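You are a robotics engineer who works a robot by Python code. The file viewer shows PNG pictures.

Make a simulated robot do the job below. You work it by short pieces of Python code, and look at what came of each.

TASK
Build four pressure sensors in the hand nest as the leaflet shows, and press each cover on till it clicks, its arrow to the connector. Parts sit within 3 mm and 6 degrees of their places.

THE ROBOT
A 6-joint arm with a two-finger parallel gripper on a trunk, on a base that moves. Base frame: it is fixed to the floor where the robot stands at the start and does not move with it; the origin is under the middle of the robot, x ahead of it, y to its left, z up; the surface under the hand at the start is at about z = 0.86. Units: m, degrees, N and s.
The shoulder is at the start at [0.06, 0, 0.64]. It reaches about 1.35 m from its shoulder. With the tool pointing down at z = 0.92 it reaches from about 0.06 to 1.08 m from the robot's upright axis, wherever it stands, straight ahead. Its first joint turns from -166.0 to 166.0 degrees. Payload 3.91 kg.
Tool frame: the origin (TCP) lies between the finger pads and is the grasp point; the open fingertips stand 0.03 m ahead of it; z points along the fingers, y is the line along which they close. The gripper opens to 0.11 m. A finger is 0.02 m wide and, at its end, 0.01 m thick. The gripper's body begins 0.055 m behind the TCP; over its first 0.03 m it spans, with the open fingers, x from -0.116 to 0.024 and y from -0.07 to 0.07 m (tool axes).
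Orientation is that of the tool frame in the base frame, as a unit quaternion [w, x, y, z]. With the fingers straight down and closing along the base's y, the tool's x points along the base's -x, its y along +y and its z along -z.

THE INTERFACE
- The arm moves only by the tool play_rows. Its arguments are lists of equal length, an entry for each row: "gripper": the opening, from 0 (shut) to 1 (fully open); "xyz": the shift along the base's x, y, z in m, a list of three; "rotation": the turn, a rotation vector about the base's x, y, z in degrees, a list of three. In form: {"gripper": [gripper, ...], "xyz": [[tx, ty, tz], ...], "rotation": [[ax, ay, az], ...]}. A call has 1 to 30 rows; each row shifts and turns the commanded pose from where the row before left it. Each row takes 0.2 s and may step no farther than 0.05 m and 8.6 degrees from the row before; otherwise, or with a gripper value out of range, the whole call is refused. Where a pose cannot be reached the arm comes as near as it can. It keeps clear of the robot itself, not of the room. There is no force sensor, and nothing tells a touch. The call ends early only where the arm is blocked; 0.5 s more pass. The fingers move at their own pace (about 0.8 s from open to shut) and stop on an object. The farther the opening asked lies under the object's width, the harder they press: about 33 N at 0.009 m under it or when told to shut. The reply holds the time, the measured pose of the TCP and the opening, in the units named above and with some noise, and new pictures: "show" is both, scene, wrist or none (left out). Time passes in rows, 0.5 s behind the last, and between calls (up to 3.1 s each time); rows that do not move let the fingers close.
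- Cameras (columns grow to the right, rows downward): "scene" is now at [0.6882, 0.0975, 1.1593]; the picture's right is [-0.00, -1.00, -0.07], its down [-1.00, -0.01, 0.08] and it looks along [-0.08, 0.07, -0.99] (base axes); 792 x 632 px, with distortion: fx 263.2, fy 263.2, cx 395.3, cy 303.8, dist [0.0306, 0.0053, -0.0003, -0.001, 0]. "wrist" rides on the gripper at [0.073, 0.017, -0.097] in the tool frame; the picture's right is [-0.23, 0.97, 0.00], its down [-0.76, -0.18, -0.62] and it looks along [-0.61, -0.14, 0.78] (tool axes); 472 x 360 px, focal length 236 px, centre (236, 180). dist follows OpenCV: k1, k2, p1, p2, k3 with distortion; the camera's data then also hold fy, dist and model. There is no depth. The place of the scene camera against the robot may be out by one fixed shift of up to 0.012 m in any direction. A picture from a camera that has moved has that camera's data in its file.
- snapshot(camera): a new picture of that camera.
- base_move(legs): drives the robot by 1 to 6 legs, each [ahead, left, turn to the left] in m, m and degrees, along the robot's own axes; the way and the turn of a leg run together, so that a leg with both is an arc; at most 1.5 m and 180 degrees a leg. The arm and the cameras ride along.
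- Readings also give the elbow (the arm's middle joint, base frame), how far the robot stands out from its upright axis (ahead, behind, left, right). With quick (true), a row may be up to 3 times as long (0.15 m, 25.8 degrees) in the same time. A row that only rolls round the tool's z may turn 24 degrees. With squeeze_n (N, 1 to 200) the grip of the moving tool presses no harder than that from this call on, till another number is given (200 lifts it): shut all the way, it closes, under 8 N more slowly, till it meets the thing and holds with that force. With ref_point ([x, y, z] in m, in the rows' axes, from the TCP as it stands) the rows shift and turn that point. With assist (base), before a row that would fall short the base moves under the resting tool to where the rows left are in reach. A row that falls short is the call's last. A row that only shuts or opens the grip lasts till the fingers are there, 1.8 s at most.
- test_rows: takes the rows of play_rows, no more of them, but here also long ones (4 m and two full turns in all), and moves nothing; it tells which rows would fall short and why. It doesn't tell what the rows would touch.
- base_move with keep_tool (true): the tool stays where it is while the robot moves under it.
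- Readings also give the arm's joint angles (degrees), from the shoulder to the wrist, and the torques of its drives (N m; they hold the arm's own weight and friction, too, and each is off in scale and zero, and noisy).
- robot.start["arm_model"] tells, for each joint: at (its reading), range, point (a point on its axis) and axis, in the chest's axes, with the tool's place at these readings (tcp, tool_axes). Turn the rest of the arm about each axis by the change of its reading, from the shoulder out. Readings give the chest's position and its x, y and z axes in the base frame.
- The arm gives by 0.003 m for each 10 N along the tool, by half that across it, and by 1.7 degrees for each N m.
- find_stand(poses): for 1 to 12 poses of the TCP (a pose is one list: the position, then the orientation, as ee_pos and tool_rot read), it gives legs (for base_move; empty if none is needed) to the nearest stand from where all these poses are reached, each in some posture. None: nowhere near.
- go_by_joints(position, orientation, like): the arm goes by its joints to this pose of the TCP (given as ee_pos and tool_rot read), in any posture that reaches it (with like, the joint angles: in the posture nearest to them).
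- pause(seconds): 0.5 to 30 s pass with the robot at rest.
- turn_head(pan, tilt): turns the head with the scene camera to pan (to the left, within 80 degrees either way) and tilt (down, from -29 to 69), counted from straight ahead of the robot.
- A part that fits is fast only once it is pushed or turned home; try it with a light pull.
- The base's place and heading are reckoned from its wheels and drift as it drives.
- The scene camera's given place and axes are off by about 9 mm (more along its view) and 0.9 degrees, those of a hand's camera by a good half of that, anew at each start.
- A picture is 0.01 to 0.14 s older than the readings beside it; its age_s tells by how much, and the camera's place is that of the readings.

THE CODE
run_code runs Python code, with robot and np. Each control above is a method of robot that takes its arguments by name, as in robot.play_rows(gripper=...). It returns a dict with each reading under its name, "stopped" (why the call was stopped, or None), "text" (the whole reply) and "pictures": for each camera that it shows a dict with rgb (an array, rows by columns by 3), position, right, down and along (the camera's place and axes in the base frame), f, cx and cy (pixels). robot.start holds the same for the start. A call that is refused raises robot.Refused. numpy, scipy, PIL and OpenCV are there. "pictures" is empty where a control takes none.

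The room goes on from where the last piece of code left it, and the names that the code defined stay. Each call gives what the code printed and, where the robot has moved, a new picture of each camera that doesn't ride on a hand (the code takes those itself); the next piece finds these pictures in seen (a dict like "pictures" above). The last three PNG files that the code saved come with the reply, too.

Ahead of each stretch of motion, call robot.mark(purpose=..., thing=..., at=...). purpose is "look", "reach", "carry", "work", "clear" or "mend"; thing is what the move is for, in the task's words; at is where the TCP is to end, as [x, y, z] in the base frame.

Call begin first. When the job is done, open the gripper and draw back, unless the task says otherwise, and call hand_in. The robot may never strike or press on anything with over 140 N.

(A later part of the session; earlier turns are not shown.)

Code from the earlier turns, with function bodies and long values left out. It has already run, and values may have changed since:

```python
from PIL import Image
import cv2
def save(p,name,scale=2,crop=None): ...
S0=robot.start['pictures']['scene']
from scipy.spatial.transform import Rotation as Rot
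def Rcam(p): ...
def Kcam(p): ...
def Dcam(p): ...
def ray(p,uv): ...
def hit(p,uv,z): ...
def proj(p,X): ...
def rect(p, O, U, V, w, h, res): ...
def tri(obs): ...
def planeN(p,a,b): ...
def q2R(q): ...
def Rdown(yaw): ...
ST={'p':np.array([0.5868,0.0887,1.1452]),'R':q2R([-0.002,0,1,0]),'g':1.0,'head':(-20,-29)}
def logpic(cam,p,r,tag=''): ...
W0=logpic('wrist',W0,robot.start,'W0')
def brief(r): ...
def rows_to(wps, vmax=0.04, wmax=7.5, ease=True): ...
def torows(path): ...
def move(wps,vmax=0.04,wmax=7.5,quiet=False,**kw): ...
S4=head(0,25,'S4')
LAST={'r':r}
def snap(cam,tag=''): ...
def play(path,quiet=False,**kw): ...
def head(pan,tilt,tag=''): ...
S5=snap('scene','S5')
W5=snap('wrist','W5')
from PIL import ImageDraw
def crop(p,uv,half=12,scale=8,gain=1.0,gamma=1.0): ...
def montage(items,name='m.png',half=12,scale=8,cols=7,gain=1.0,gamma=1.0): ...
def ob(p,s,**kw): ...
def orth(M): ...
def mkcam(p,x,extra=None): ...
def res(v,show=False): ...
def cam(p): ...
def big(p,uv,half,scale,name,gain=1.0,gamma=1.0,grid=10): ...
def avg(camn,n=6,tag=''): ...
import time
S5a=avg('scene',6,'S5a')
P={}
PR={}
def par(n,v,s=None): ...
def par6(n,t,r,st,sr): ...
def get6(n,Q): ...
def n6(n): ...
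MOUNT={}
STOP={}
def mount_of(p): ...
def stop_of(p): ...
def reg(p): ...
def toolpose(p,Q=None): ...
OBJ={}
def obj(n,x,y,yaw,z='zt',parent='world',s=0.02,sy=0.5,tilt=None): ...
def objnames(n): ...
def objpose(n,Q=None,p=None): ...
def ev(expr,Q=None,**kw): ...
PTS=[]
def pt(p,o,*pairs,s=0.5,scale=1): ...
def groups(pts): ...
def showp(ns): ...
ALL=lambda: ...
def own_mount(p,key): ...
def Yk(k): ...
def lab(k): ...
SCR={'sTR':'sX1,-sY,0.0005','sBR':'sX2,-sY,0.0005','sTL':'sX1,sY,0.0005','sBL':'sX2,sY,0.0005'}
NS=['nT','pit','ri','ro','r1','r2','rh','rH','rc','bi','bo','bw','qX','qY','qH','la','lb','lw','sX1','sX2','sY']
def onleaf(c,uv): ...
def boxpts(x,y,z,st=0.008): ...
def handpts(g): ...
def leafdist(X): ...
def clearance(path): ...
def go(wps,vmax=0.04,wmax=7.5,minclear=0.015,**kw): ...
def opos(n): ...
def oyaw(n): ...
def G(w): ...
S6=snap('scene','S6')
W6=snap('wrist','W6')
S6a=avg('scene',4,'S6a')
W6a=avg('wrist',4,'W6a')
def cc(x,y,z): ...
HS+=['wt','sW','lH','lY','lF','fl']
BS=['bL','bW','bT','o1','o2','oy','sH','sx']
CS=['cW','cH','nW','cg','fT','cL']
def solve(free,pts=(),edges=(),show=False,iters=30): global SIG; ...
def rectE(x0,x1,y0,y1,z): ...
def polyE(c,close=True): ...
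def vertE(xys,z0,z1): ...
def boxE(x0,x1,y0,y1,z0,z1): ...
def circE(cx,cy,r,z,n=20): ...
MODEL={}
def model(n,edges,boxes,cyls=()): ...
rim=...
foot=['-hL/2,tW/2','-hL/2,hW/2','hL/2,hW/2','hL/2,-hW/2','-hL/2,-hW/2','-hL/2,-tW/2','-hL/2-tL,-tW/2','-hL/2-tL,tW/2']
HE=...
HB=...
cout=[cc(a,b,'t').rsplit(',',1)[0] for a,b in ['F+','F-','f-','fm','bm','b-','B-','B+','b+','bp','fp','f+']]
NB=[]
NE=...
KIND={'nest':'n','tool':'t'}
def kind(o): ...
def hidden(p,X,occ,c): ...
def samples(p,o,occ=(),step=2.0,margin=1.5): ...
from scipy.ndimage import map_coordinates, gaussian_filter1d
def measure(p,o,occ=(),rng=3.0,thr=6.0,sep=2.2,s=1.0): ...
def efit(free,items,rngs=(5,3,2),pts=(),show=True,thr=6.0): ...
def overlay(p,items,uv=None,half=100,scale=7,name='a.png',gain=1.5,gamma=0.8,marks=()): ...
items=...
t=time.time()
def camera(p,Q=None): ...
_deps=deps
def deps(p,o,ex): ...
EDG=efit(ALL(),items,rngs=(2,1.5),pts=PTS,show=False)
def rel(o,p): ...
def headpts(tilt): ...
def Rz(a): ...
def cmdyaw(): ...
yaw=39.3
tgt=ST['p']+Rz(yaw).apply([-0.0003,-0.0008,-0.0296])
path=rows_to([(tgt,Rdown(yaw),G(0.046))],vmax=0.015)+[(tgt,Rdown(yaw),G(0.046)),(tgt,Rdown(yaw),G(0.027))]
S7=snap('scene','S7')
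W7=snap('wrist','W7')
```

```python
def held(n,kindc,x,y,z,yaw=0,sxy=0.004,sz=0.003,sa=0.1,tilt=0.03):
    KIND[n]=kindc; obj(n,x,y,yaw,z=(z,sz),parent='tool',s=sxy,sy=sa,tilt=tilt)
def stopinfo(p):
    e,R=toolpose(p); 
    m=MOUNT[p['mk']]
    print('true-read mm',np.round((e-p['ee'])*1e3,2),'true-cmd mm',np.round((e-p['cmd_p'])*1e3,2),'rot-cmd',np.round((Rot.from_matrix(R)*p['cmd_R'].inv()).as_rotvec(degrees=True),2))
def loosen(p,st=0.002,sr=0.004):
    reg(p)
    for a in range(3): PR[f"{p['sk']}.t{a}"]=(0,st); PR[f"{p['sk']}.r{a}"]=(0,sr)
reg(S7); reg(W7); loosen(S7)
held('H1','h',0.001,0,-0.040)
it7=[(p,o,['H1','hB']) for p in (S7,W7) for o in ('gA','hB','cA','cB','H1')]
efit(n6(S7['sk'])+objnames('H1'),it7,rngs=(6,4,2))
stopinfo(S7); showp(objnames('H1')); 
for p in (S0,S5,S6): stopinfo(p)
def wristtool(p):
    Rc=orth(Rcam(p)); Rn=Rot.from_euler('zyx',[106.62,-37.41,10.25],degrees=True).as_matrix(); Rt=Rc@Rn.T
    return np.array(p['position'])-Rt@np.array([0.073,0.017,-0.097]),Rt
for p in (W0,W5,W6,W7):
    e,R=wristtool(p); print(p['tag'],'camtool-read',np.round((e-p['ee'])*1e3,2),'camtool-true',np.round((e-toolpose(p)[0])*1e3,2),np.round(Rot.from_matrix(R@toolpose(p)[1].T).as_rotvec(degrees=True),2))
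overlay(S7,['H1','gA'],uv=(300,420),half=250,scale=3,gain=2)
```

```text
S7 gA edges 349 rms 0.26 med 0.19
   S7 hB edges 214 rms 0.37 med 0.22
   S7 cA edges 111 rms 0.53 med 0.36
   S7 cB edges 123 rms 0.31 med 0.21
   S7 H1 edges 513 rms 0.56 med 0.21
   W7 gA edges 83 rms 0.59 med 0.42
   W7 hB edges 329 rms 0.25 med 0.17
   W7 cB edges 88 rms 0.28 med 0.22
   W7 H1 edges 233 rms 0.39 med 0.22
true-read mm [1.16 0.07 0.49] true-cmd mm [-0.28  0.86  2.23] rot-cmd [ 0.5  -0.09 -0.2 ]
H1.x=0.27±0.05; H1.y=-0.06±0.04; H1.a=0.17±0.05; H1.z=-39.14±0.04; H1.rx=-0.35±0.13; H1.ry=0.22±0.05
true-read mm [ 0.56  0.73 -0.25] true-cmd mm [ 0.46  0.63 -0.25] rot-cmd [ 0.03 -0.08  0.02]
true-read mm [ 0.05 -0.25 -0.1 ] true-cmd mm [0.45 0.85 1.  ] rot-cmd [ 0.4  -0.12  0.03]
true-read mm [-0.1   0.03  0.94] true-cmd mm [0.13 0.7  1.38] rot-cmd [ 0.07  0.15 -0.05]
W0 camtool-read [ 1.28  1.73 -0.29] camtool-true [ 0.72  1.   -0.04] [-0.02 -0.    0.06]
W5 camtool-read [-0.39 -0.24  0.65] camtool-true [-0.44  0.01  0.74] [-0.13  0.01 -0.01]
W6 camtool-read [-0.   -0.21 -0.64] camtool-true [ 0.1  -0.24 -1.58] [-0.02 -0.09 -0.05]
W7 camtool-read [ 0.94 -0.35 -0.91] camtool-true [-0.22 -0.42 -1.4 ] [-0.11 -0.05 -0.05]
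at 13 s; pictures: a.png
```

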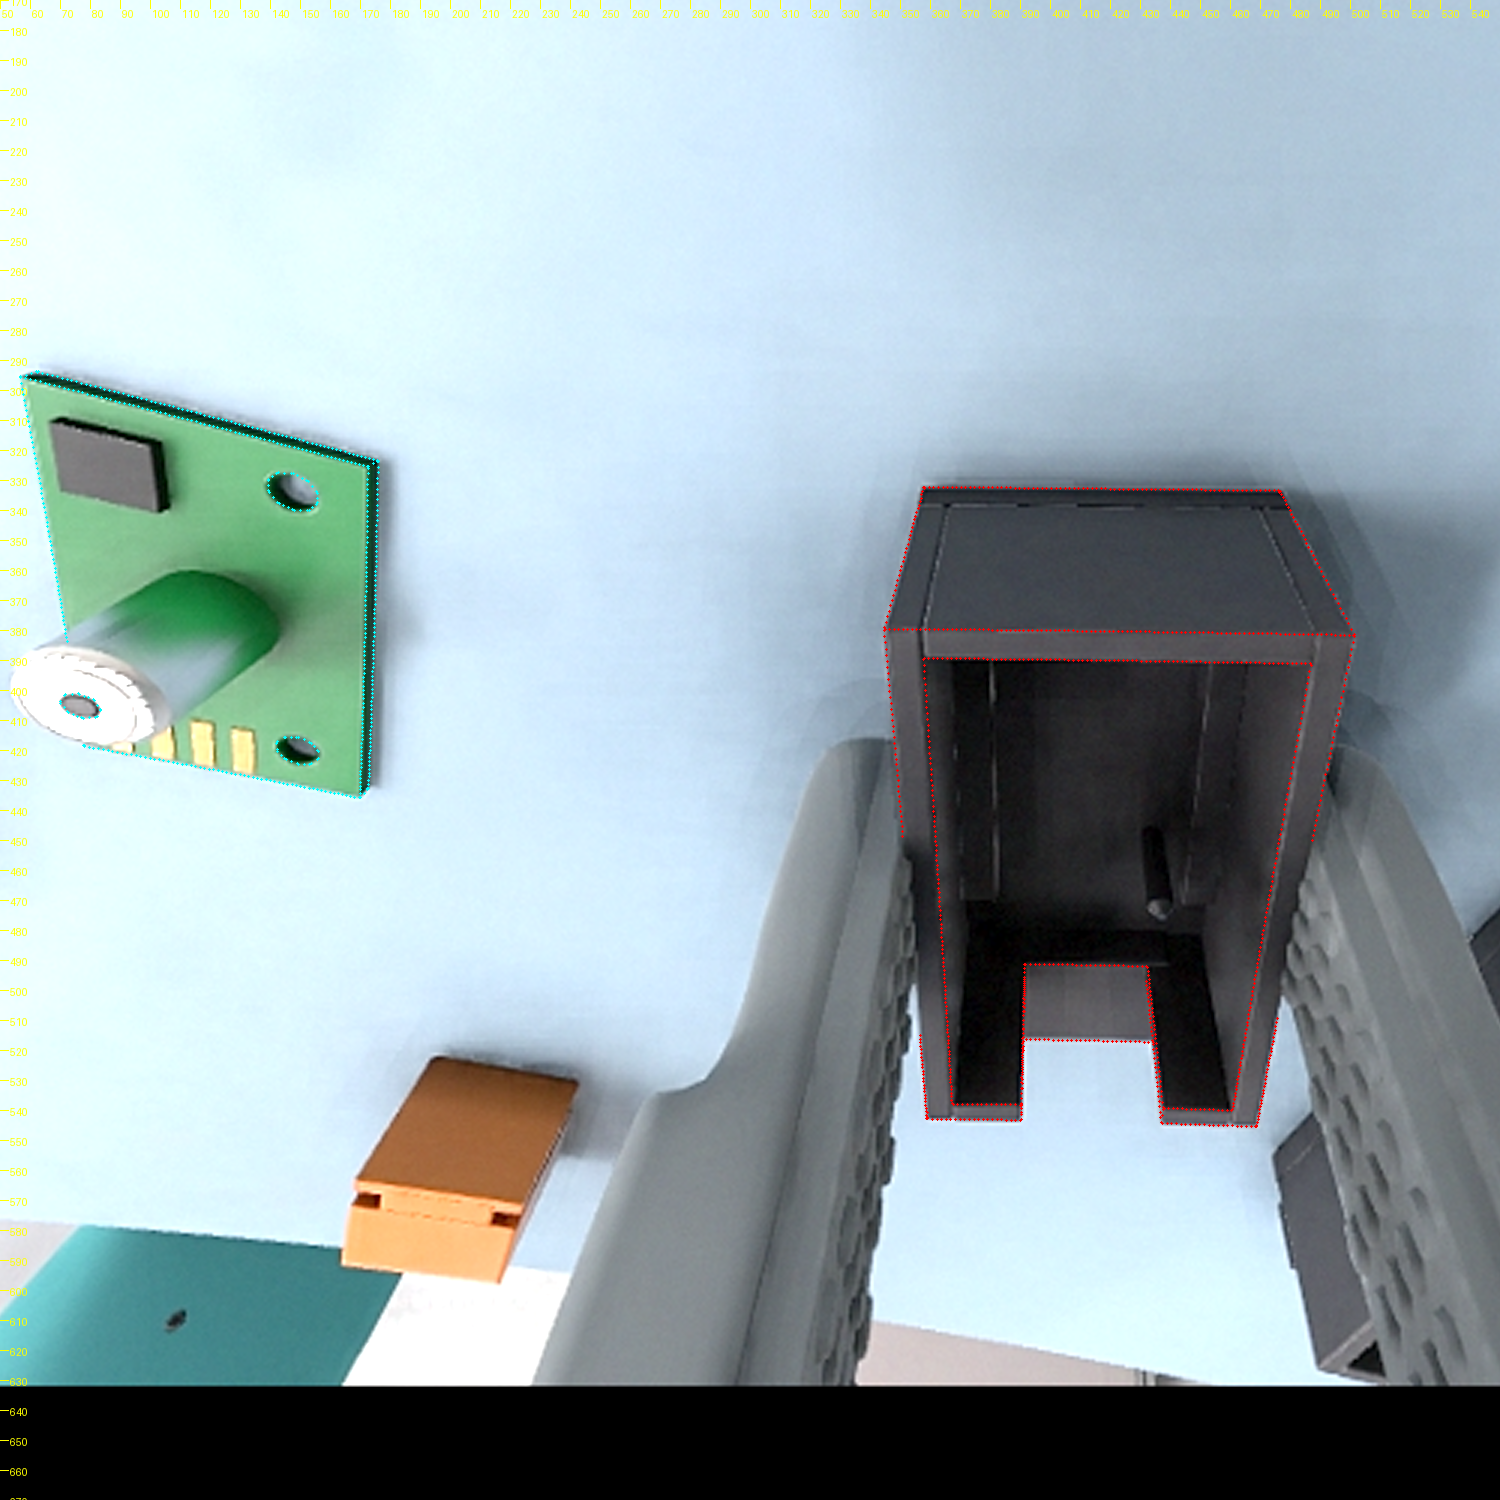

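```python
for s,w in ((S4,W0),(S5,W5),(S6,W6),(S7,W7)):
    e,R=wristtool(w); print(np.round(R.T@(s['position']-e)*1e3,2),np.round(Rot.from_matrix(R.T@orth(Rcam(s))).as_euler('zyx',degrees=True),3))
Pb=dict(P); PRb=dict(PR)
items+=it7
EDG=efit(ALL(),items,rngs=(1.5,),pts=PTS,show=False); print('reading based',solve(ALL(),PTS,EDG))
for w in (W0,W5,W6,W7):
    e,R=wristtool(w); k=w['sk']; t=e-w['et']; rv=Rot.from_matrix(R@w['Rt'].T).as_rotvec()
    for a in range(3): par(f'{k}.t{a}',t[a],0.00015); par(f'{k}.r{a}',rv[a],0.0003)
print('camera based',solve(ALL(),PTS,EDG))
showp(['zt','fw','fz','fy','wx','wy']+HS); showp(BS+['oR','dR']); showp(CS); showp(NS)
for k in list(MOUNT): showp(n6(k))
for p in (W0,W5,W6,W7):
    e,R=wristtool(p); print(p['tag'],'camtool-true',np.round((e-toolpose(p)[0])*1e3,2),np.round(Rot.from_matrix(R@toolpose(p)[1].T).as_rotvec(degrees=True),2)); stopinfo(p)
```

```text
[-58.28  -0.5  -15.94] [-8.9913e+01  2.5018e+01  5.6000e-02]
[-58.75   0.48 -15.11] [-8.9968e+01  2.4963e+01 -1.4000e-02]
[-58.49   0.99 -16.75] [-9.0020e+01  2.5012e+01  6.0000e-02]
[-58.9    0.85 -16.24] [-9.0008e+01  2.5058e+01  5.2000e-02]
reading based 729.8
camera based 810.4
zt=859.29±0.52; fw=9.51±0.09; fz=30.05±0.49; fy=1.02±0.10; wx=-0.43±0.20; wy=3.67±0.25; hL=66.89±0.08; hW=35.81±0.05; hH=21.19±0.04; tL=12.64±0.07; tW=21.10±0.12; tH=7.24±0.05; p1=23.87±0.17; p2=-12.62±0.19; py=-7.24±0.12; pH=11.62±0.24; wt=2.82±0.02; sW=15.18±0.08; lH=7.21±0.30; lY=11.15±0.23; lF=-18.92±0.28; fl=3.72±0.30
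bL=47.84±0.09; bW=27.94±0.06; bT=1.28±0.04; o1=18.57±0.11; o2=-17.98±0.13; oy=-7.36±0.07; sH=13.38±0.10; sx=0.08±0.13; oR=2.24±0.06; dR=1.53±0.08
cW=21.12±0.07; cH=13.02±0.04; nW=14.15±0.16; cg=3.84±0.06; fT=2.59±0.05; cL=16.01±0.06
nT=13.67±0.19; pit=80.23±0.10; ri=18.52±0.10; ro=24.59±0.10; r1=26.00±0.10; r2=-25.57±0.18; rh=4.28±0.20; rH=5.91±0.22; rc=1.46±0.14; bi=32.30±0.16; bo=39.15±0.16; bw=11.92±0.14; qX=-38.53±0.19; qY=14.28±0.14; qH=6.24±0.18; la=-52.30±0.18; lb=-66.03±0.19; lw=14.85±0.09; sX1=55.34±0.26; sX2=-58.66±0.31; sY=166.49±0.26
mS_0_25.t0=-0.45±0.23; mS_0_25.t1=-3.26±0.25; mS_0_25.t2=-1.04±0.51; mS_0_25.r0=-0.23±0.02; mS_0_25.r1=-0.10±0.04; mS_0_25.r2=-0.13±0.07
mW.t0=-0.62±0.20; mW.t1=1.41±0.17; mW.t2=-1.75±0.52; mW.r0=0.12±0.05; mW.r1=0.05±0.05; mW.r2=-0.11±0.06
mS_4_4.t0=-2.81±0.39; mS_4_4.t1=-3.81±0.39; mS_4_4.t2=-0.91±0.56; mS_4_4.r0=-0.37±0.05; mS_4_4.r1=-0.16±0.04; mS_4_4.r2=-0.09±0.08
W0 camtool-true [-0.04  0.14 -0.41] [0.03 0.   0.02]
true-read mm [1.32 1.59 0.12] true-cmd mm [1.22 1.49 0.12] rot-cmd [-0.02 -0.09  0.06]
W5 camtool-true [-0.08  0.1   0.72] [-0.02  0.    0.02]
true-read mm [-0.32 -0.33 -0.07] true-cmd mm [0.08 0.77 1.03] rot-cmd [ 0.29 -0.12  0.01]
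W6 camtool-true [ 0.2  -0.03 -0.42] [ 0.02 -0.02 -0.02]
true-read mm [-0.2  -0.18 -0.22] true-cmd mm [0.03 0.49 0.22] rot-cmd [ 0.03  0.07 -0.08]
W7 camtool-true [-0.12 -0.24  0.06] [-0.03 -0.01 -0.02]
true-read mm [ 1.05 -0.11 -0.97] true-cmd mm [-0.39  0.67  0.77] rot-cmd [ 0.42 -0.13 -0.23]
at 13 s; pictures: none, as the robot has not moved
```

```python
def scenetool(p):
    Rc=orth(Rcam(p)); Rn=Rot.from_euler('zyx',[-89.98,25.01,0.04],degrees=True).as_matrix(); Rt=Rc@Rn.T
    return np.array(p['position'])-Rt@np.array([-0.0586,0.00045,-0.016]),Rt
def setstop(S,W,st=0.0004,sr=0.001):
    reg(S); reg(W); W['sk']=S['sk']; W['et']=S['et']; W['Rt']=S['Rt']
    L=[wristtool(W),(S['ee'],q2R(S['q']).as_matrix())]+([scenetool(S)] if S['mk']=='mS_0_25' else [])
    e=np.mean([a for a,_ in L],0); rv=np.average([Rot.from_matrix(R@S['Rt'].T).as_rotvec() for _,R in L],0,weights=[1,0.5,1][:len(L)]); k=S['sk']
    for a in range(3): par(f'{k}.t{a}',(e-S['et'])[a],st); par(f'{k}.r{a}',rv[a],sr)
for s,w in ((S4,W0),(S5,W5),(S6,W6),(S7,W7)): setstop(s,w)
print(solve(ALL(),PTS,EDG))
showp(['zt','fw','fz','fy','wx','wy']+HS); showp(NS); showp(objnames('nest')+objnames('H1'))
def newstop(p):
    k='st%d'%len(STOP); STOP[k]=(p['ee'].copy(),p['q'].copy()); par6(k,[0]*3,[0]*3,0.0007,0.002)
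    p['mk']=mount_of(p); p['sk']=k; p['Rt']=q2R(p['q']).as_matrix(); p['et']=p['ee'].copy()
def look(tag,n=1):
    S=avg('scene',n,'S'+tag); W=avg('wrist',n,'W'+tag); newstop(S); W['mk']='mW'; W['sk']=S['sk']; setstop(S,W)
    globals()['S'+tag]=S; globals()['W'+tag]=W; return S,W
def place(k,X=-0.0015,Z=0):
    t,R=objpose('nest'); return t+R@np.array([X,(2.5-k)*P['pit'],Z])
NY=oyaw('nest'); pl=place(1); zc=0.95
robot.mark(purpose="carry",thing="housing to place 1",at=[pl[0],pl[1],pl[2]+0.039])
p0=ST['p'].copy(); d=(pl-p0); d[2]=0; d/=np.linalg.norm(d)
r=go([(p0+[0,0,0.025],ST['R'],ST['g'],0.025),([*(p0+0.04*d)[:2],zc],Rdown(37),ST['g']),([*(pl-0.04*d)[:2],zc],Rdown(NY+1),ST['g']),([pl[0],pl[1],pl[2]+0.039+0.014],Rdown(NY),ST['g'],0.025)])
look('8',2); save(W8,'w.png',3)
```

```text
729.4
zt=860.03±0.58; fw=9.44±0.09; fz=30.04±0.49; fy=0.77±0.11; wx=-0.20±0.22; wy=3.62±0.27; hL=66.50±0.12; hW=35.61±0.07; hH=21.04±0.05; tL=12.55±0.07; tW=20.98±0.13; tH=7.18±0.05; p1=23.73±0.18; p2=-12.55±0.20; py=-7.20±0.12; pH=11.53±0.24; wt=2.81±0.02; sW=15.10±0.08; lH=7.17±0.30; lY=11.08±0.23; lF=-18.80±0.28; fl=3.69±0.30
nT=13.39±0.21; pit=79.95±0.17; ri=18.49±0.10; ro=24.46±0.11; r1=26.00±0.10; r2=-25.36±0.20; rh=4.34±0.21; rH=5.90±0.22; rc=1.46±0.14; bi=32.28±0.16; bo=39.09±0.16; bw=11.84±0.14; qX=-38.26±0.22; qY=14.23±0.14; qH=6.20±0.17; la=-51.94±0.21; lb=-65.61±0.23; lw=14.81±0.09; sX1=55.24±0.26; sX2=-58.32±0.33; sY=165.87±0.37
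nest.x=381.23±0.60; nest.y=280.41±0.61; nest.a=20.08±0.10; H1.x=0.21±0.14; H1.y=-0.06±0.09; H1.a=0.11±0.11; H1.z=-39.32±0.51; H1.rx=-0.26±0.13; H1.ry=0.24±0.06
rows 14 leaflet clearance 0.061
t 16.6 ee [0.3376, 0.3931, 0.9272] err mm [-1.1  0.6  0.8] rot err [ 0.15 -0.21  0.21] w 0.0347 stopped None
  j [-54.9, -10.5, 0.0, 115.5, -0.2, 74.7, 34.7] tq [-1.42, -13.06, -0.45, -17.24, 0.09, -0.19, -0.04]
Traceback (most recent call last):
  File "code29", line 25, in <module>
    look('8',2); save(W8,'w.png',3)
                 ~~~~^^^^^^^^^^^^^^
  File "code2", line 9, in save
    Image.fromarray(im).save(name)
    ~~~~~~~~~~~~~~~^^^^
TypeError: Cannot handle this data type: (1, 1, 3), <f4
at 17 s; pictures: scene
```

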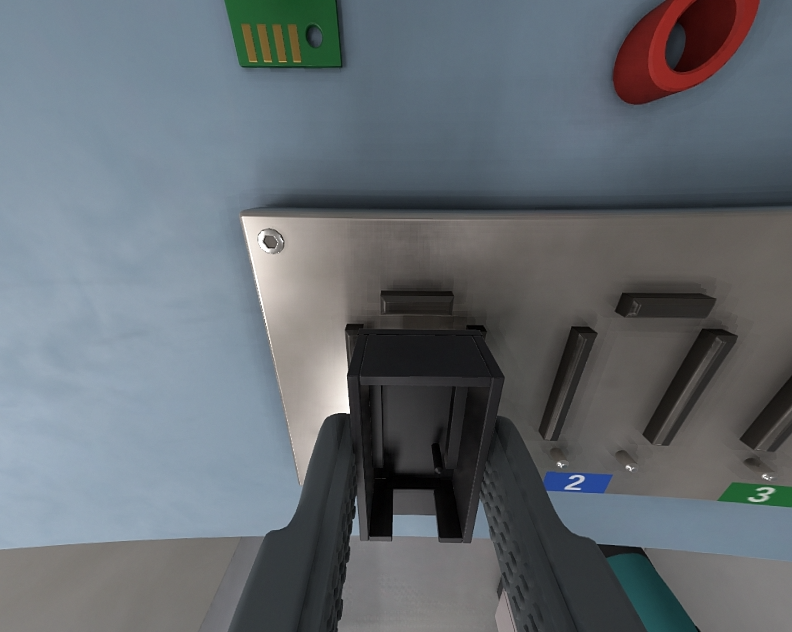

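```python
def save(p,name,scale=2,crop=None):
    im=np.clip(p['rgb'] if isinstance(p,dict) else p,0,255).astype(np.uint8)
    if crop is not None:
        x0,y0,x1,y1=crop; im=im[y0:y1,x0:x1]
    Image.fromarray(cv2.resize(np.ascontiguousarray(im),None,fx=scale,fy=scale,interpolation=cv2.INTER_CUBIC)).save(name)
pt(S8,'nest',SCR['sTL'],(270.7,241.3))
it8=[(p,o,['H1']) for p in (S8,W8) for o in ('nest','H1')]
keep={n:PR[n] for n in n6(S8['sk'])}; loosen(S8)
efit(n6(S8['sk'])+objnames('H1'),it8,rngs=(6,4,2),pts=PTS[-1:]); PR.update(keep)
stopinfo(S8); showp(objnames('H1'))
def relto(a,b,p,off=(0,0,0)):
    t,R=objpose(a,P,p); t0,R0=objpose(b,P,p); return np.round((R0.T@(t-t0)-np.array(off))*1000,2),np.round(Rot.from_matrix(R0.T@R).as_rotvec(degrees=True),2)
print(relto('H1','nest',S8,(0,1.5*P['pit'],0)))
overlay(S8,[('nest',['H1']),'H1'],uv=(520,380),half=190,scale=4,gain=1.6)
overlay(W8,[('nest',['H1']),'H1'],uv=(170,120),half=150,scale=5,gain=1.3,name='b.png')
```

```text
S8 nest [[0.2, -0.2]]
   S8 nest edges 469 rms 0.29 med 0.14
   S8 H1 edges 609 rms 0.53 med 0.30
   W8 nest edges 352 rms 0.39 med 0.28
   W8 H1 edges 236 rms 0.66 med 0.29
true-read mm [ 1.17 -0.63  0.08] true-cmd mm [ 0.11 -0.07  0.86] rot-cmd [ 0.04 -0.38  0.22]
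H1.x=0.42±0.05; H1.y=-0.03±0.04; H1.a=0.13±0.05; H1.z=-39.19±0.04; H1.rx=-0.26±0.13; H1.ry=0.22±0.04
(array([-0.75, -0.2 , 14.68]), array([-0.35, -0.15,  0.35]))
at 17 s; pictures: a.png, b.png
```

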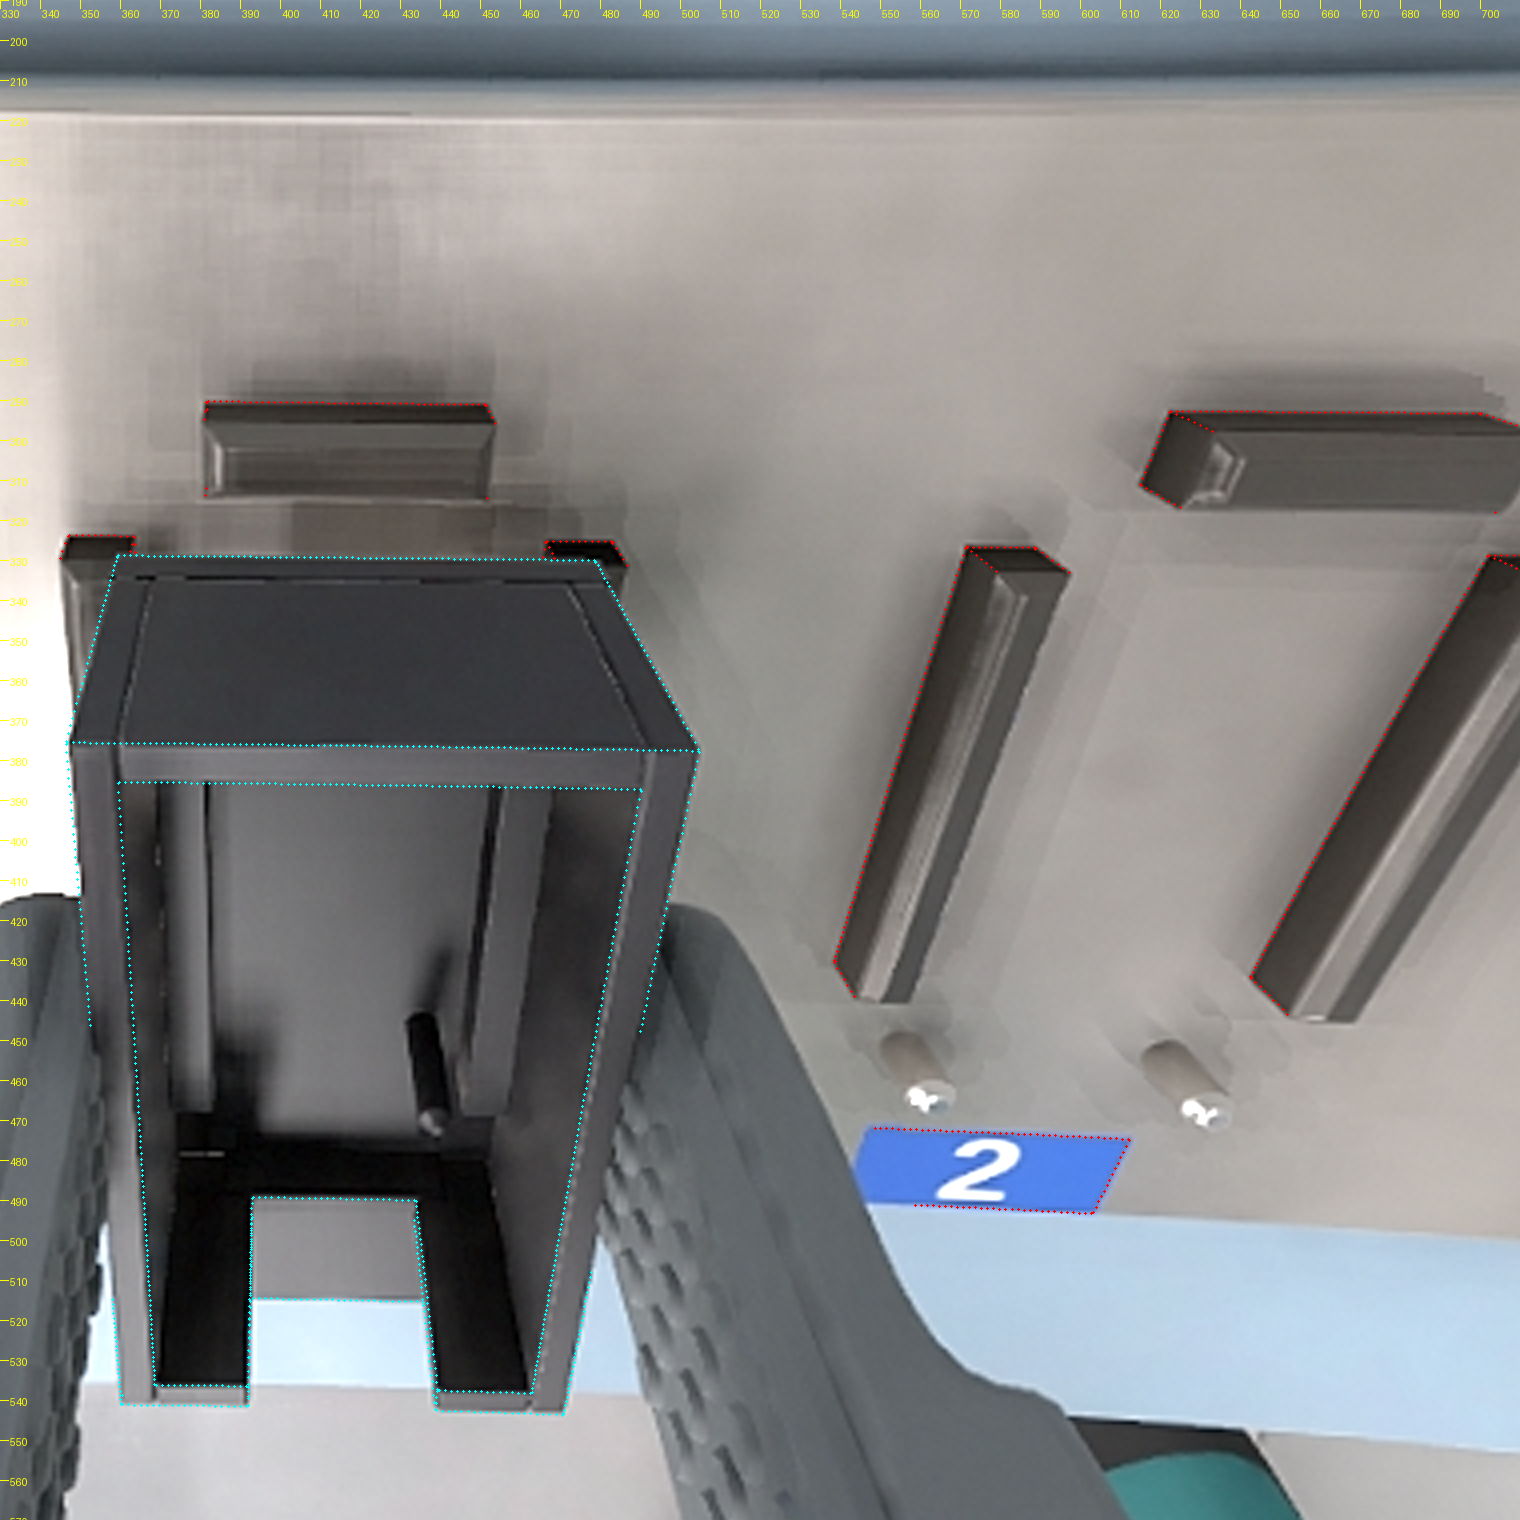

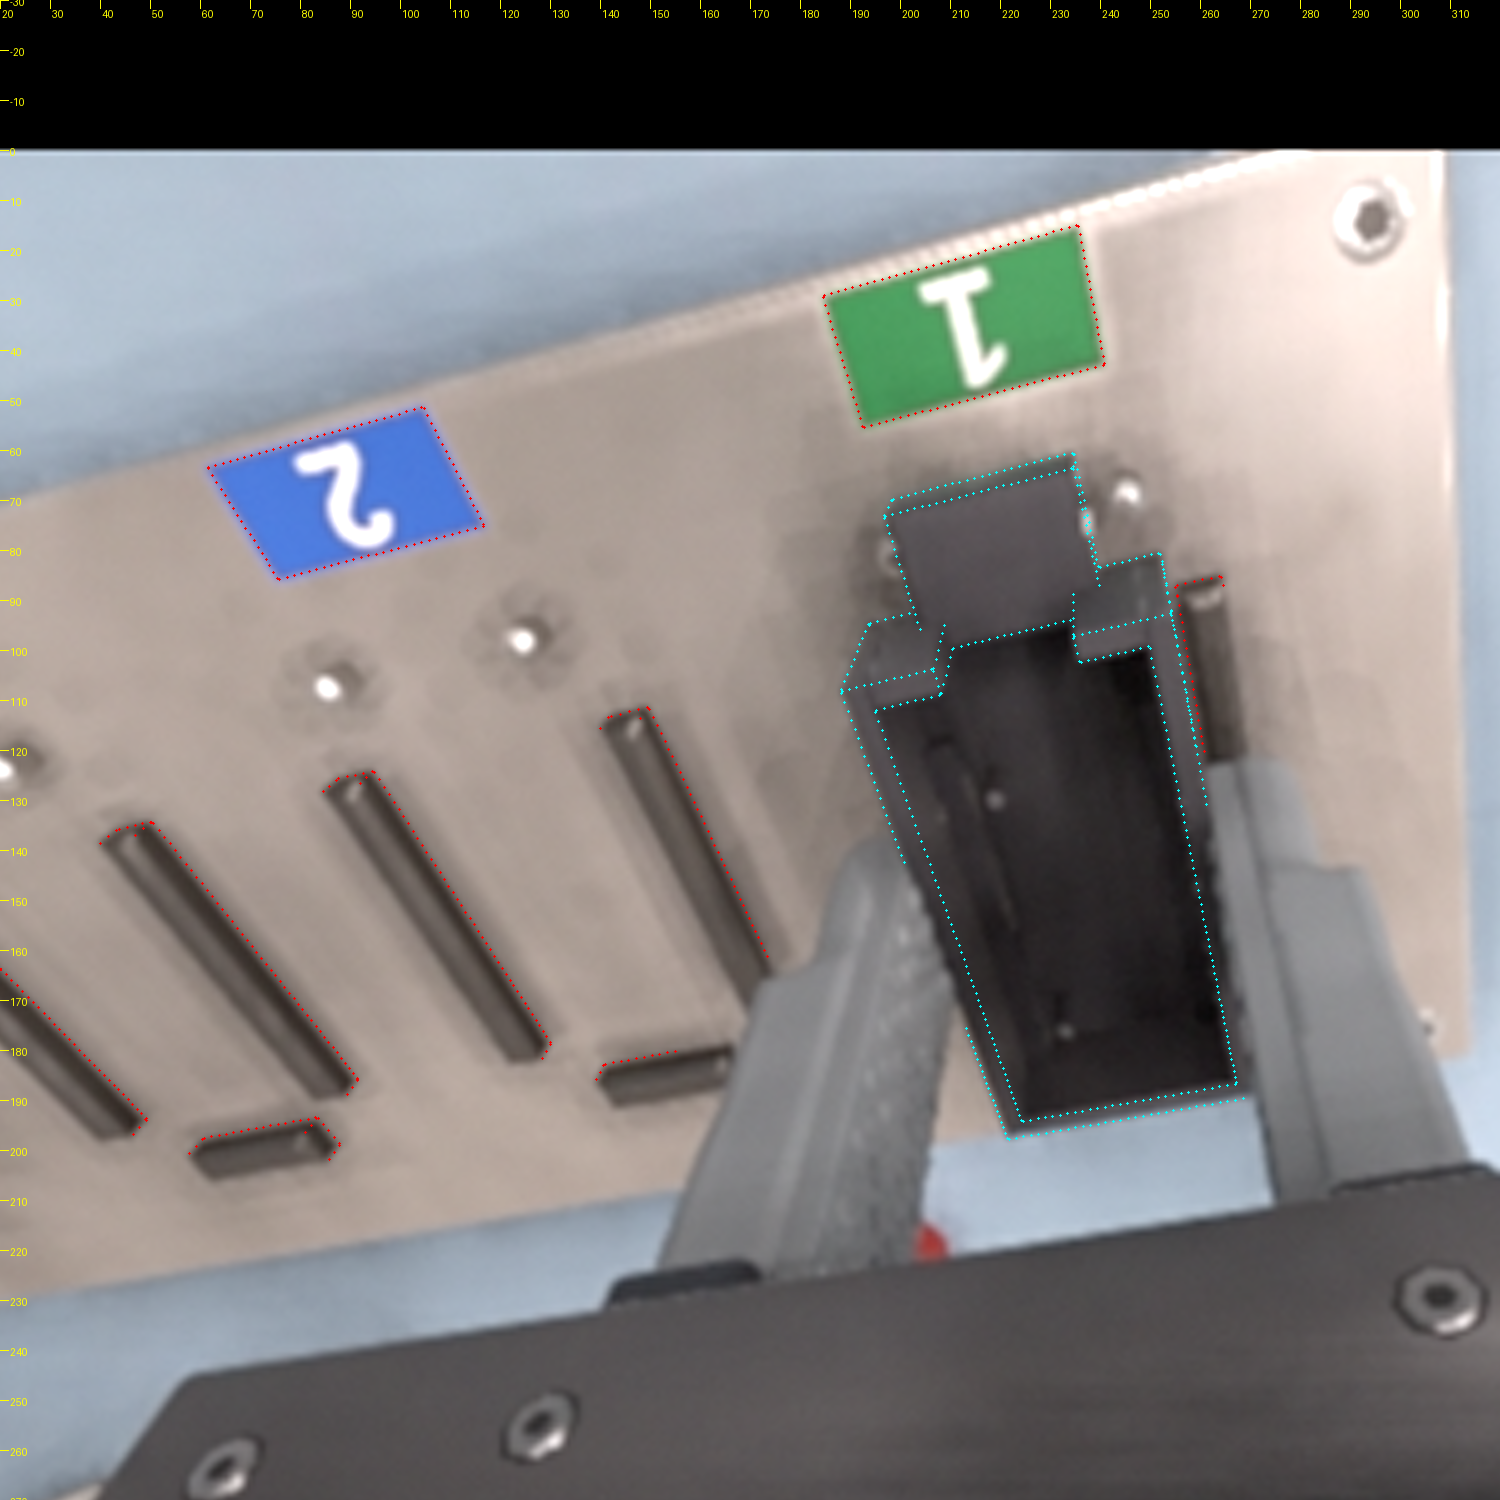

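```python
def nestd(x,y,z): return Rz(oyaw('nest')).apply(np.array([x,y,z])/1000)
p0=ST['p'].copy(); yw=cmdyaw()-0.3
robot.mark(purpose="carry",thing="housing into place 1",at=list(p0+nestd(-0.9,0.2,-15)))
r=play([(p0+nestd(-0.9,0.2,-5),Rdown(yw),ST['g']),(p0+nestd(-0.9,0.2,-9),Rdown(yw),ST['g']),(p0+nestd(-0.9,0.2,-12.5),Rdown(yw),ST['g']),(p0+nestd(-0.9,0.2,-15),Rdown(yw),ST['g'])])
look('9')
def fitlook(S,W,objs,free=(),occ=(),rngs=(6,4,2),pts=(),show=True,st=0.002,sr=0.003,thr=6.0):
    keep={n:PR[n] for n in n6(S['sk'])}
    for n in keep: PR[n]=(keep[n][0],st if '.t' in n else sr)
    it=[(p,o,list(occ)) for p in (S,W) for o in objs]
    fr=n6(S['sk'])+[n for o in free for n in (objnames(o) if o in OBJ else [o])]
    E=efit(fr,it,rngs=rngs,pts=pts,show=show,thr=thr); PR.update(keep); stopinfo(S); return E
fitlook(S9,W9,['nest','H1'],['H1'],['H1'])
showp(objnames('H1')); print(relto('H1','nest',S9,(0,1.5*P['pit'],0)))
overlay(W9,[('nest',['H1']),'H1'],uv=(200,130),half=120,scale=6,gain=1.3,name='b.png')
```

```text
t 17.6 ee [0.3372, 0.3925, 0.9134] err mm [-0.5  0.1  2. ] rot err [ 0.04 -0.23  0.03] w 0.0347 stopped None
  j [-55.0, -10.2, 0.0, 116.7, -0.2, 73.2, 35.3] tq [-1.31, -12.61, -0.59, -16.57, 0.01, -0.18, 0.02]
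   S9 nest edges 431 rms 0.34 med 0.18
   S9 H1 edges 566 rms 0.54 med 0.32
   W9 nest edges 336 rms 0.39 med 0.32
   W9 H1 edges 245 rms 0.66 med 0.45
true-read mm [ 1.03 -0.01  0.1 ] true-cmd mm [0.49 0.08 2.08] rot-cmd [ 0.   -0.28 -0.02]
H1.x=0.55±0.06; H1.y=-0.02±0.04; H1.a=0.20±0.05; H1.z=-39.11±0.04; H1.rx=-0.34±0.13; H1.ry=0.15±0.04
(array([-1.19,  0.02,  0.97]), array([-0.43, -0.11, -0.12]))
at 18 s; pictures: scene, b.png
```

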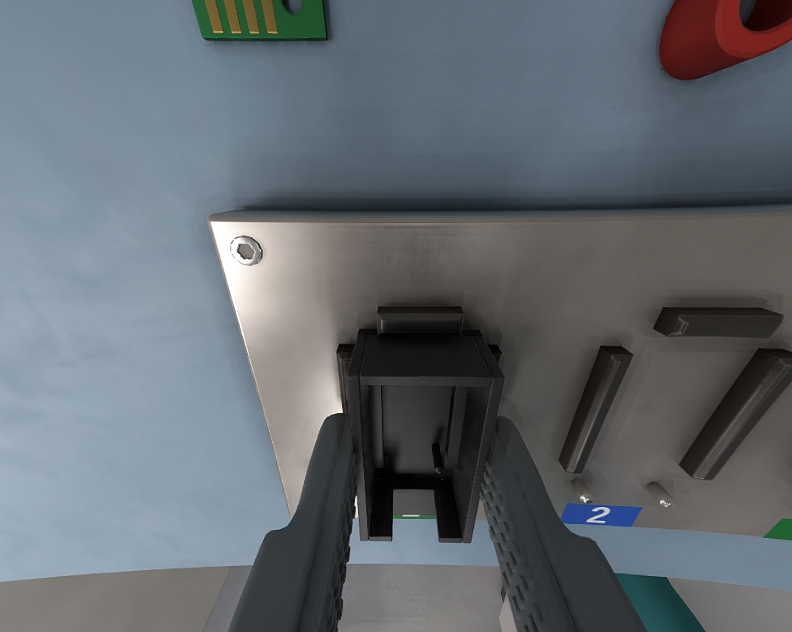

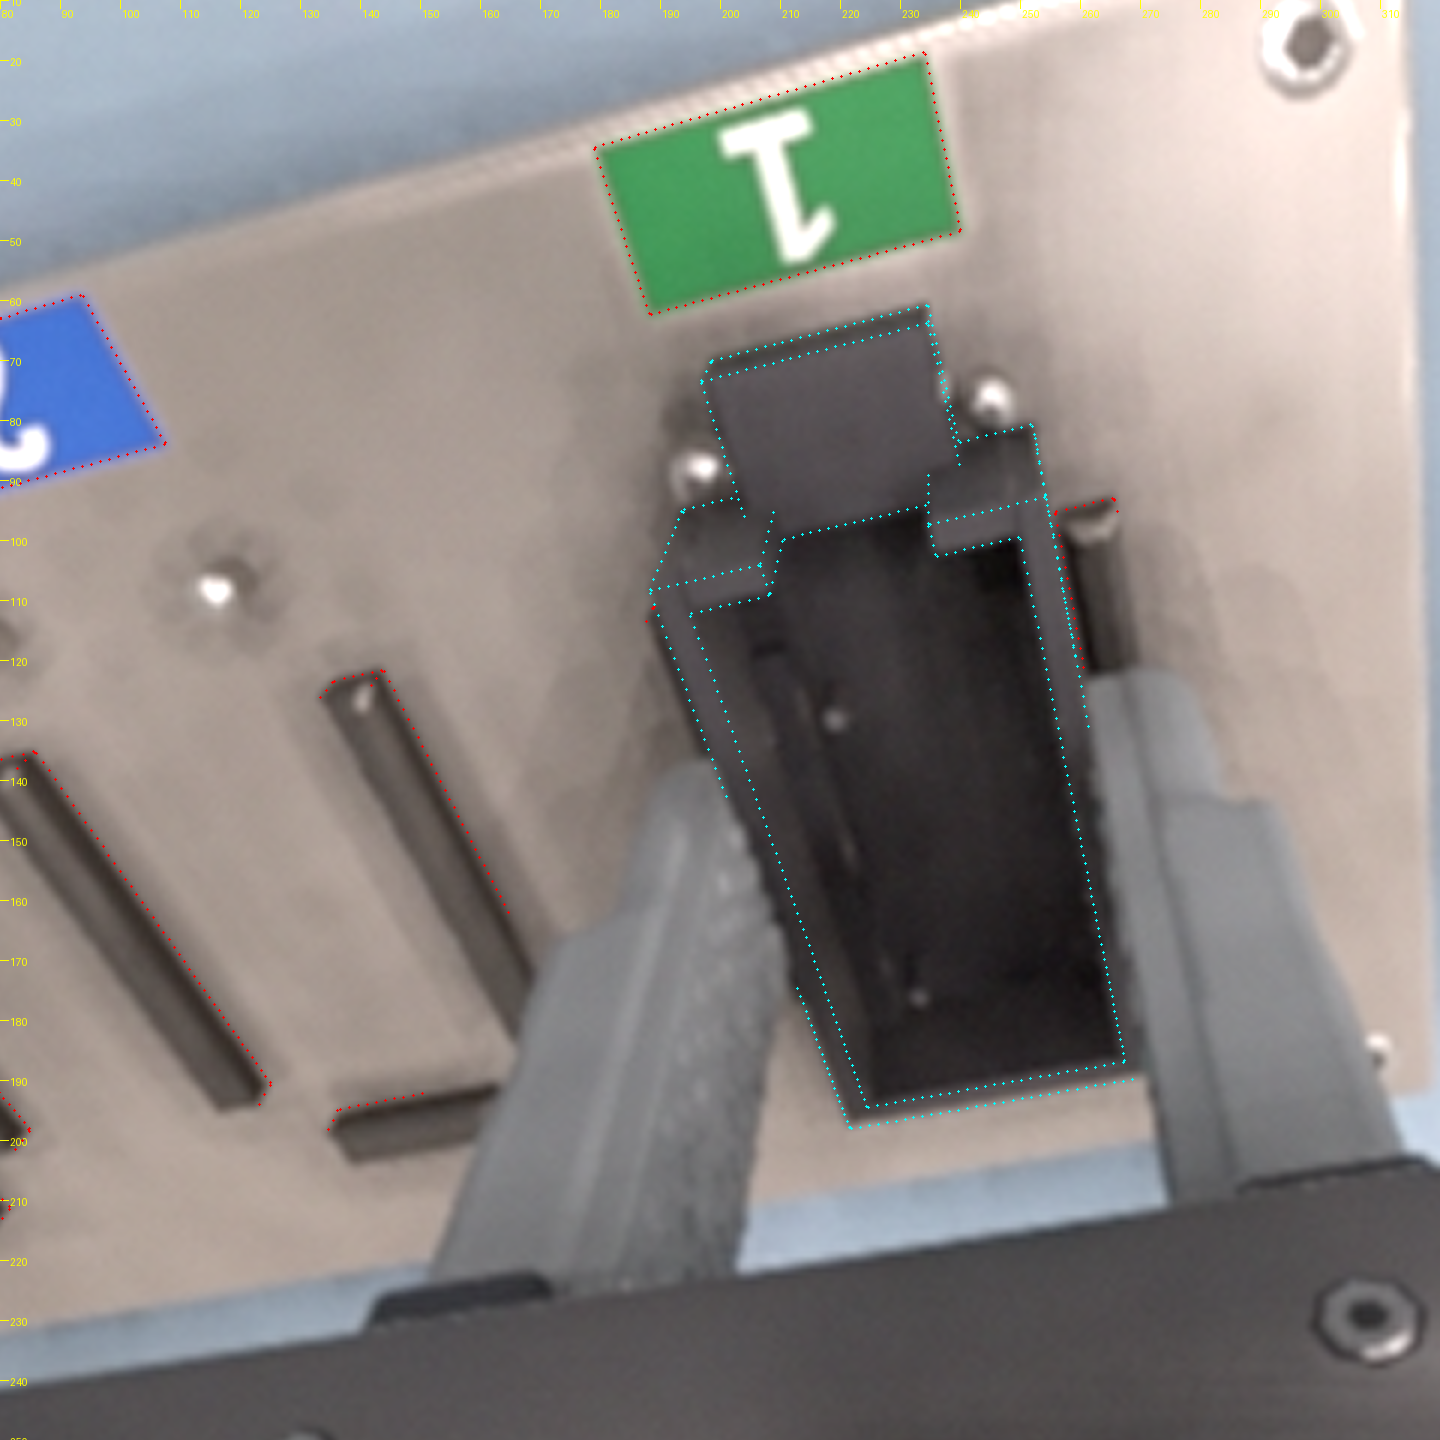

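```python
items+=it8+[(p,o,['H1']) for p in (S9,W9) for o in ('nest','H1')]
EDG=efit(ALL(),items,rngs=(1.5,),pts=PTS,show=False)
showp(['zt','fw','fz','fy','wx','wy']+HS); showp(NS); showp(objnames('nest')+objnames('H1'))
print(relto('H1','nest',S9,(0,1.5*P['pit'],0)))
for p in (S5,S6,S7,S8,S9): stopinfo(p)
a=hit(camera(S8),[(241,67),(342,67)],P['zt']+0.0013); print(a)
d=a[0]-a[1]; yw=np.degrees(np.arctan2(d[1],d[0]))-90; c=a.mean(0)+Rz(yw).apply([P['bL']/2,0,0]); print(c,yw)
obj('gB',c[0],c[1],yw)
efit(objnames('gB'),[(S8,'gB'),(S9,'gB'),(S4,'gB')],rngs=(4,2)); showp(objnames('gB'))
overlay(S4,['gB'],half=60,scale=8)
```

```text
zt=859.84±0.54; fw=9.44±0.09; fz=30.04±0.49; fy=0.79±0.09; wx=-0.38±0.07; wy=3.88±0.08; hL=66.49±0.07; hW=35.67±0.04; hH=21.08±0.04; tL=12.64±0.06; tW=21.01±0.12; tH=7.16±0.05; p1=23.74±0.18; p2=-12.59±0.20; py=-7.22±0.12; pH=11.53±0.24; wt=2.73±0.02; sW=14.97±0.06; lH=7.15±0.30; lY=11.12±0.23; lF=-18.86±0.28; fl=3.66±0.30
nT=13.36±0.17; pit=80.00±0.07; ri=18.44±0.05; ro=24.49±0.04; r1=26.00±0.10; r2=-25.66±0.14; rh=4.25±0.13; rH=5.90±0.22; rc=1.51±0.14; bi=32.18±0.13; bo=39.00±0.11; bw=11.97±0.05; qX=-38.41±0.18; qY=14.24±0.14; qH=6.17±0.17; la=-52.04±0.13; lb=-65.75±0.14; lw=14.86±0.05; sX1=55.14±0.17; sX2=-58.51±0.29; sY=166.00±0.17
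nest.x=380.76±0.25; nest.y=280.62±0.22; nest.a=20.15±0.05; H1.x=0.36±0.12; H1.y=0.02±0.07; H1.a=0.20±0.06; H1.z=-39.28±0.50; H1.rx=-0.30±0.08; H1.ry=0.19±0.05
(array([-1.45,  0.02,  0.79]), array([-0.35, -0.01, -0.2 ]))
true-read mm [-0.38 -0.28 -0.28] true-cmd mm [0.02 0.82 0.82] rot-cmd [ 0.33 -0.13  0.01]
true-read mm [-0.34 -0.03  0.19] true-cmd mm [-0.11  0.64  0.63] rot-cmd [ 0.03  0.12 -0.06]
true-read mm [ 0.92  0.04 -0.42] true-cmd mm [-0.52  0.82  1.31] rot-cmd [ 0.44 -0.09 -0.2 ]
true-read mm [ 0.55 -0.48 -0.12] true-cmd mm [-0.51  0.08  0.66] rot-cmd [ 0.05 -0.28  0.22]
true-read mm [ 0.38  0.13 -0.13] true-cmd mm [-0.16  0.22  1.85] rot-cmd [ 0.02 -0.2  -0.02]
[[0.41569314 0.47487584 0.86114017]
 [0.42595583 0.4491062  0.86114017]]
[0.44292533 0.47079262 0.86114017] 21.71480094259664
   S8 gB edges 79 rms 0.48 med 0.36
   S9 gB edges 175 rms 0.91 med 0.29
   S4 gB edges 63 rms 0.51 med 0.46
gB.x=443.11±0.03; gB.y=471.03±0.05; gB.a=21.79±0.13
at 18 s; pictures: a.png
```

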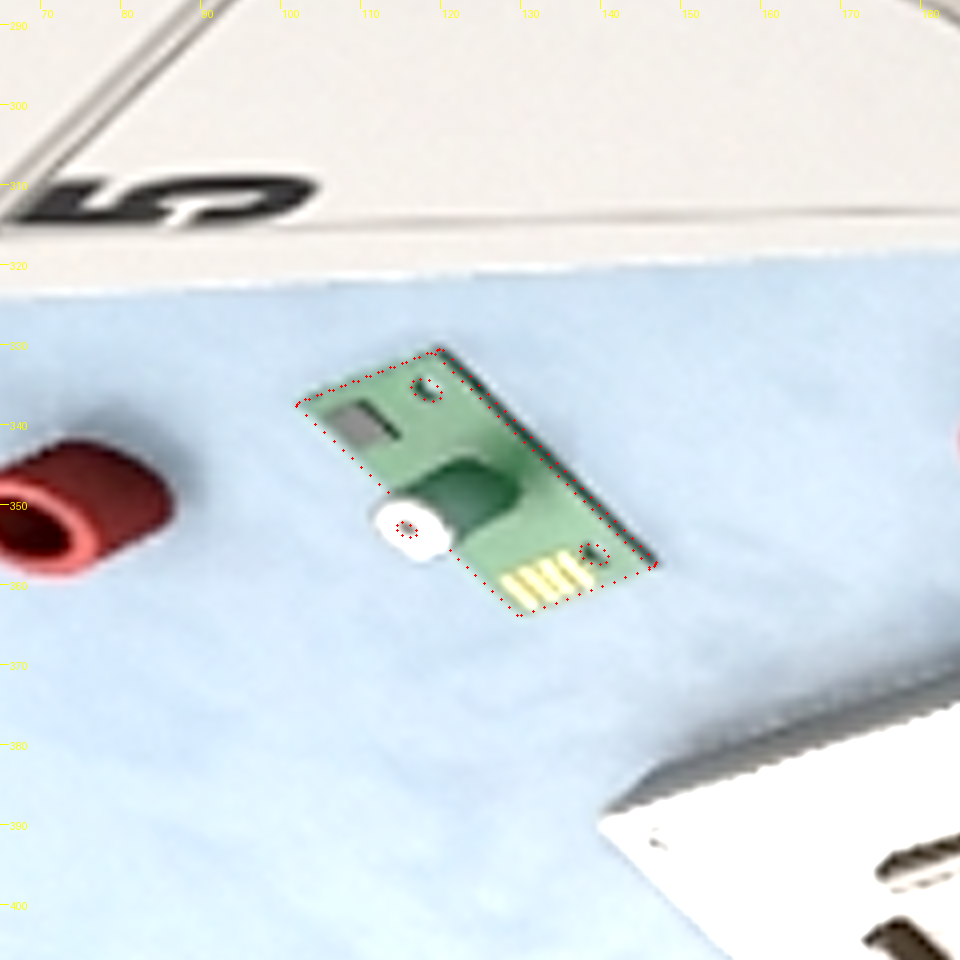

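```python
p0=ST['p'].copy(); R0=ST['R']
robot.mark(purpose="clear",thing="housing in place 1",at=list(p0+[0,0,0.03]))
p1=p0+[0,0,-0.0012]
r=play([(p1,R0,ST['g']),(p1,R0,ST['g']),(p1,R0,G(0.046)),(p1+[0,0,0.008],R0,G(0.046)),(p1+[0,0,0.025],R0,G(0.046))])
b=opos('gB'); yw=oyaw('gB')+90
robot.mark(purpose="reach",thing="green board",at=[b[0],b[1],P['zt']+0.036])
r=go([(p1+nestd(15,8,42),Rdown(35),G(0.044)),([b[0]-0.012,b[1]-0.008,0.955],Rdown(yw-12),G(0.026)),([b[0],b[1],P['zt']+0.03+0.035],Rdown(yw),G(0.024))],wmax=8.4)
look('10',2); save(W10,'w.png',3)
```

```text
t 19.6 ee [0.3373, 0.3942, 0.9371] err mm [-0.4  1.8  1.9] rot err [ 0.13 -0.09 -0.08] w 0.0457 stopped None
  j [-55.0, -10.6, 0.0, 114.6, -0.2, 75.7, 35.3] tq [-1.09, -12.64, -1.16, -17.27, 0.12, -0.11, 0.0]
rows 12 leaflet clearance 0.105
t 22.7 ee [0.4431, 0.4725, 0.9277] err mm [-0.   1.5  2.9] rot err [ 0.13 -0.22  0.07] w 0.0242 stopped None
  j [-51.1, 1.7, 0.0, 103.3, -0.1, 74.7, -60.7] tq [-0.94, -25.64, -1.07, -17.0, 0.18, -0.17, 0.03]
at 23 s; pictures: scene, w.png
```

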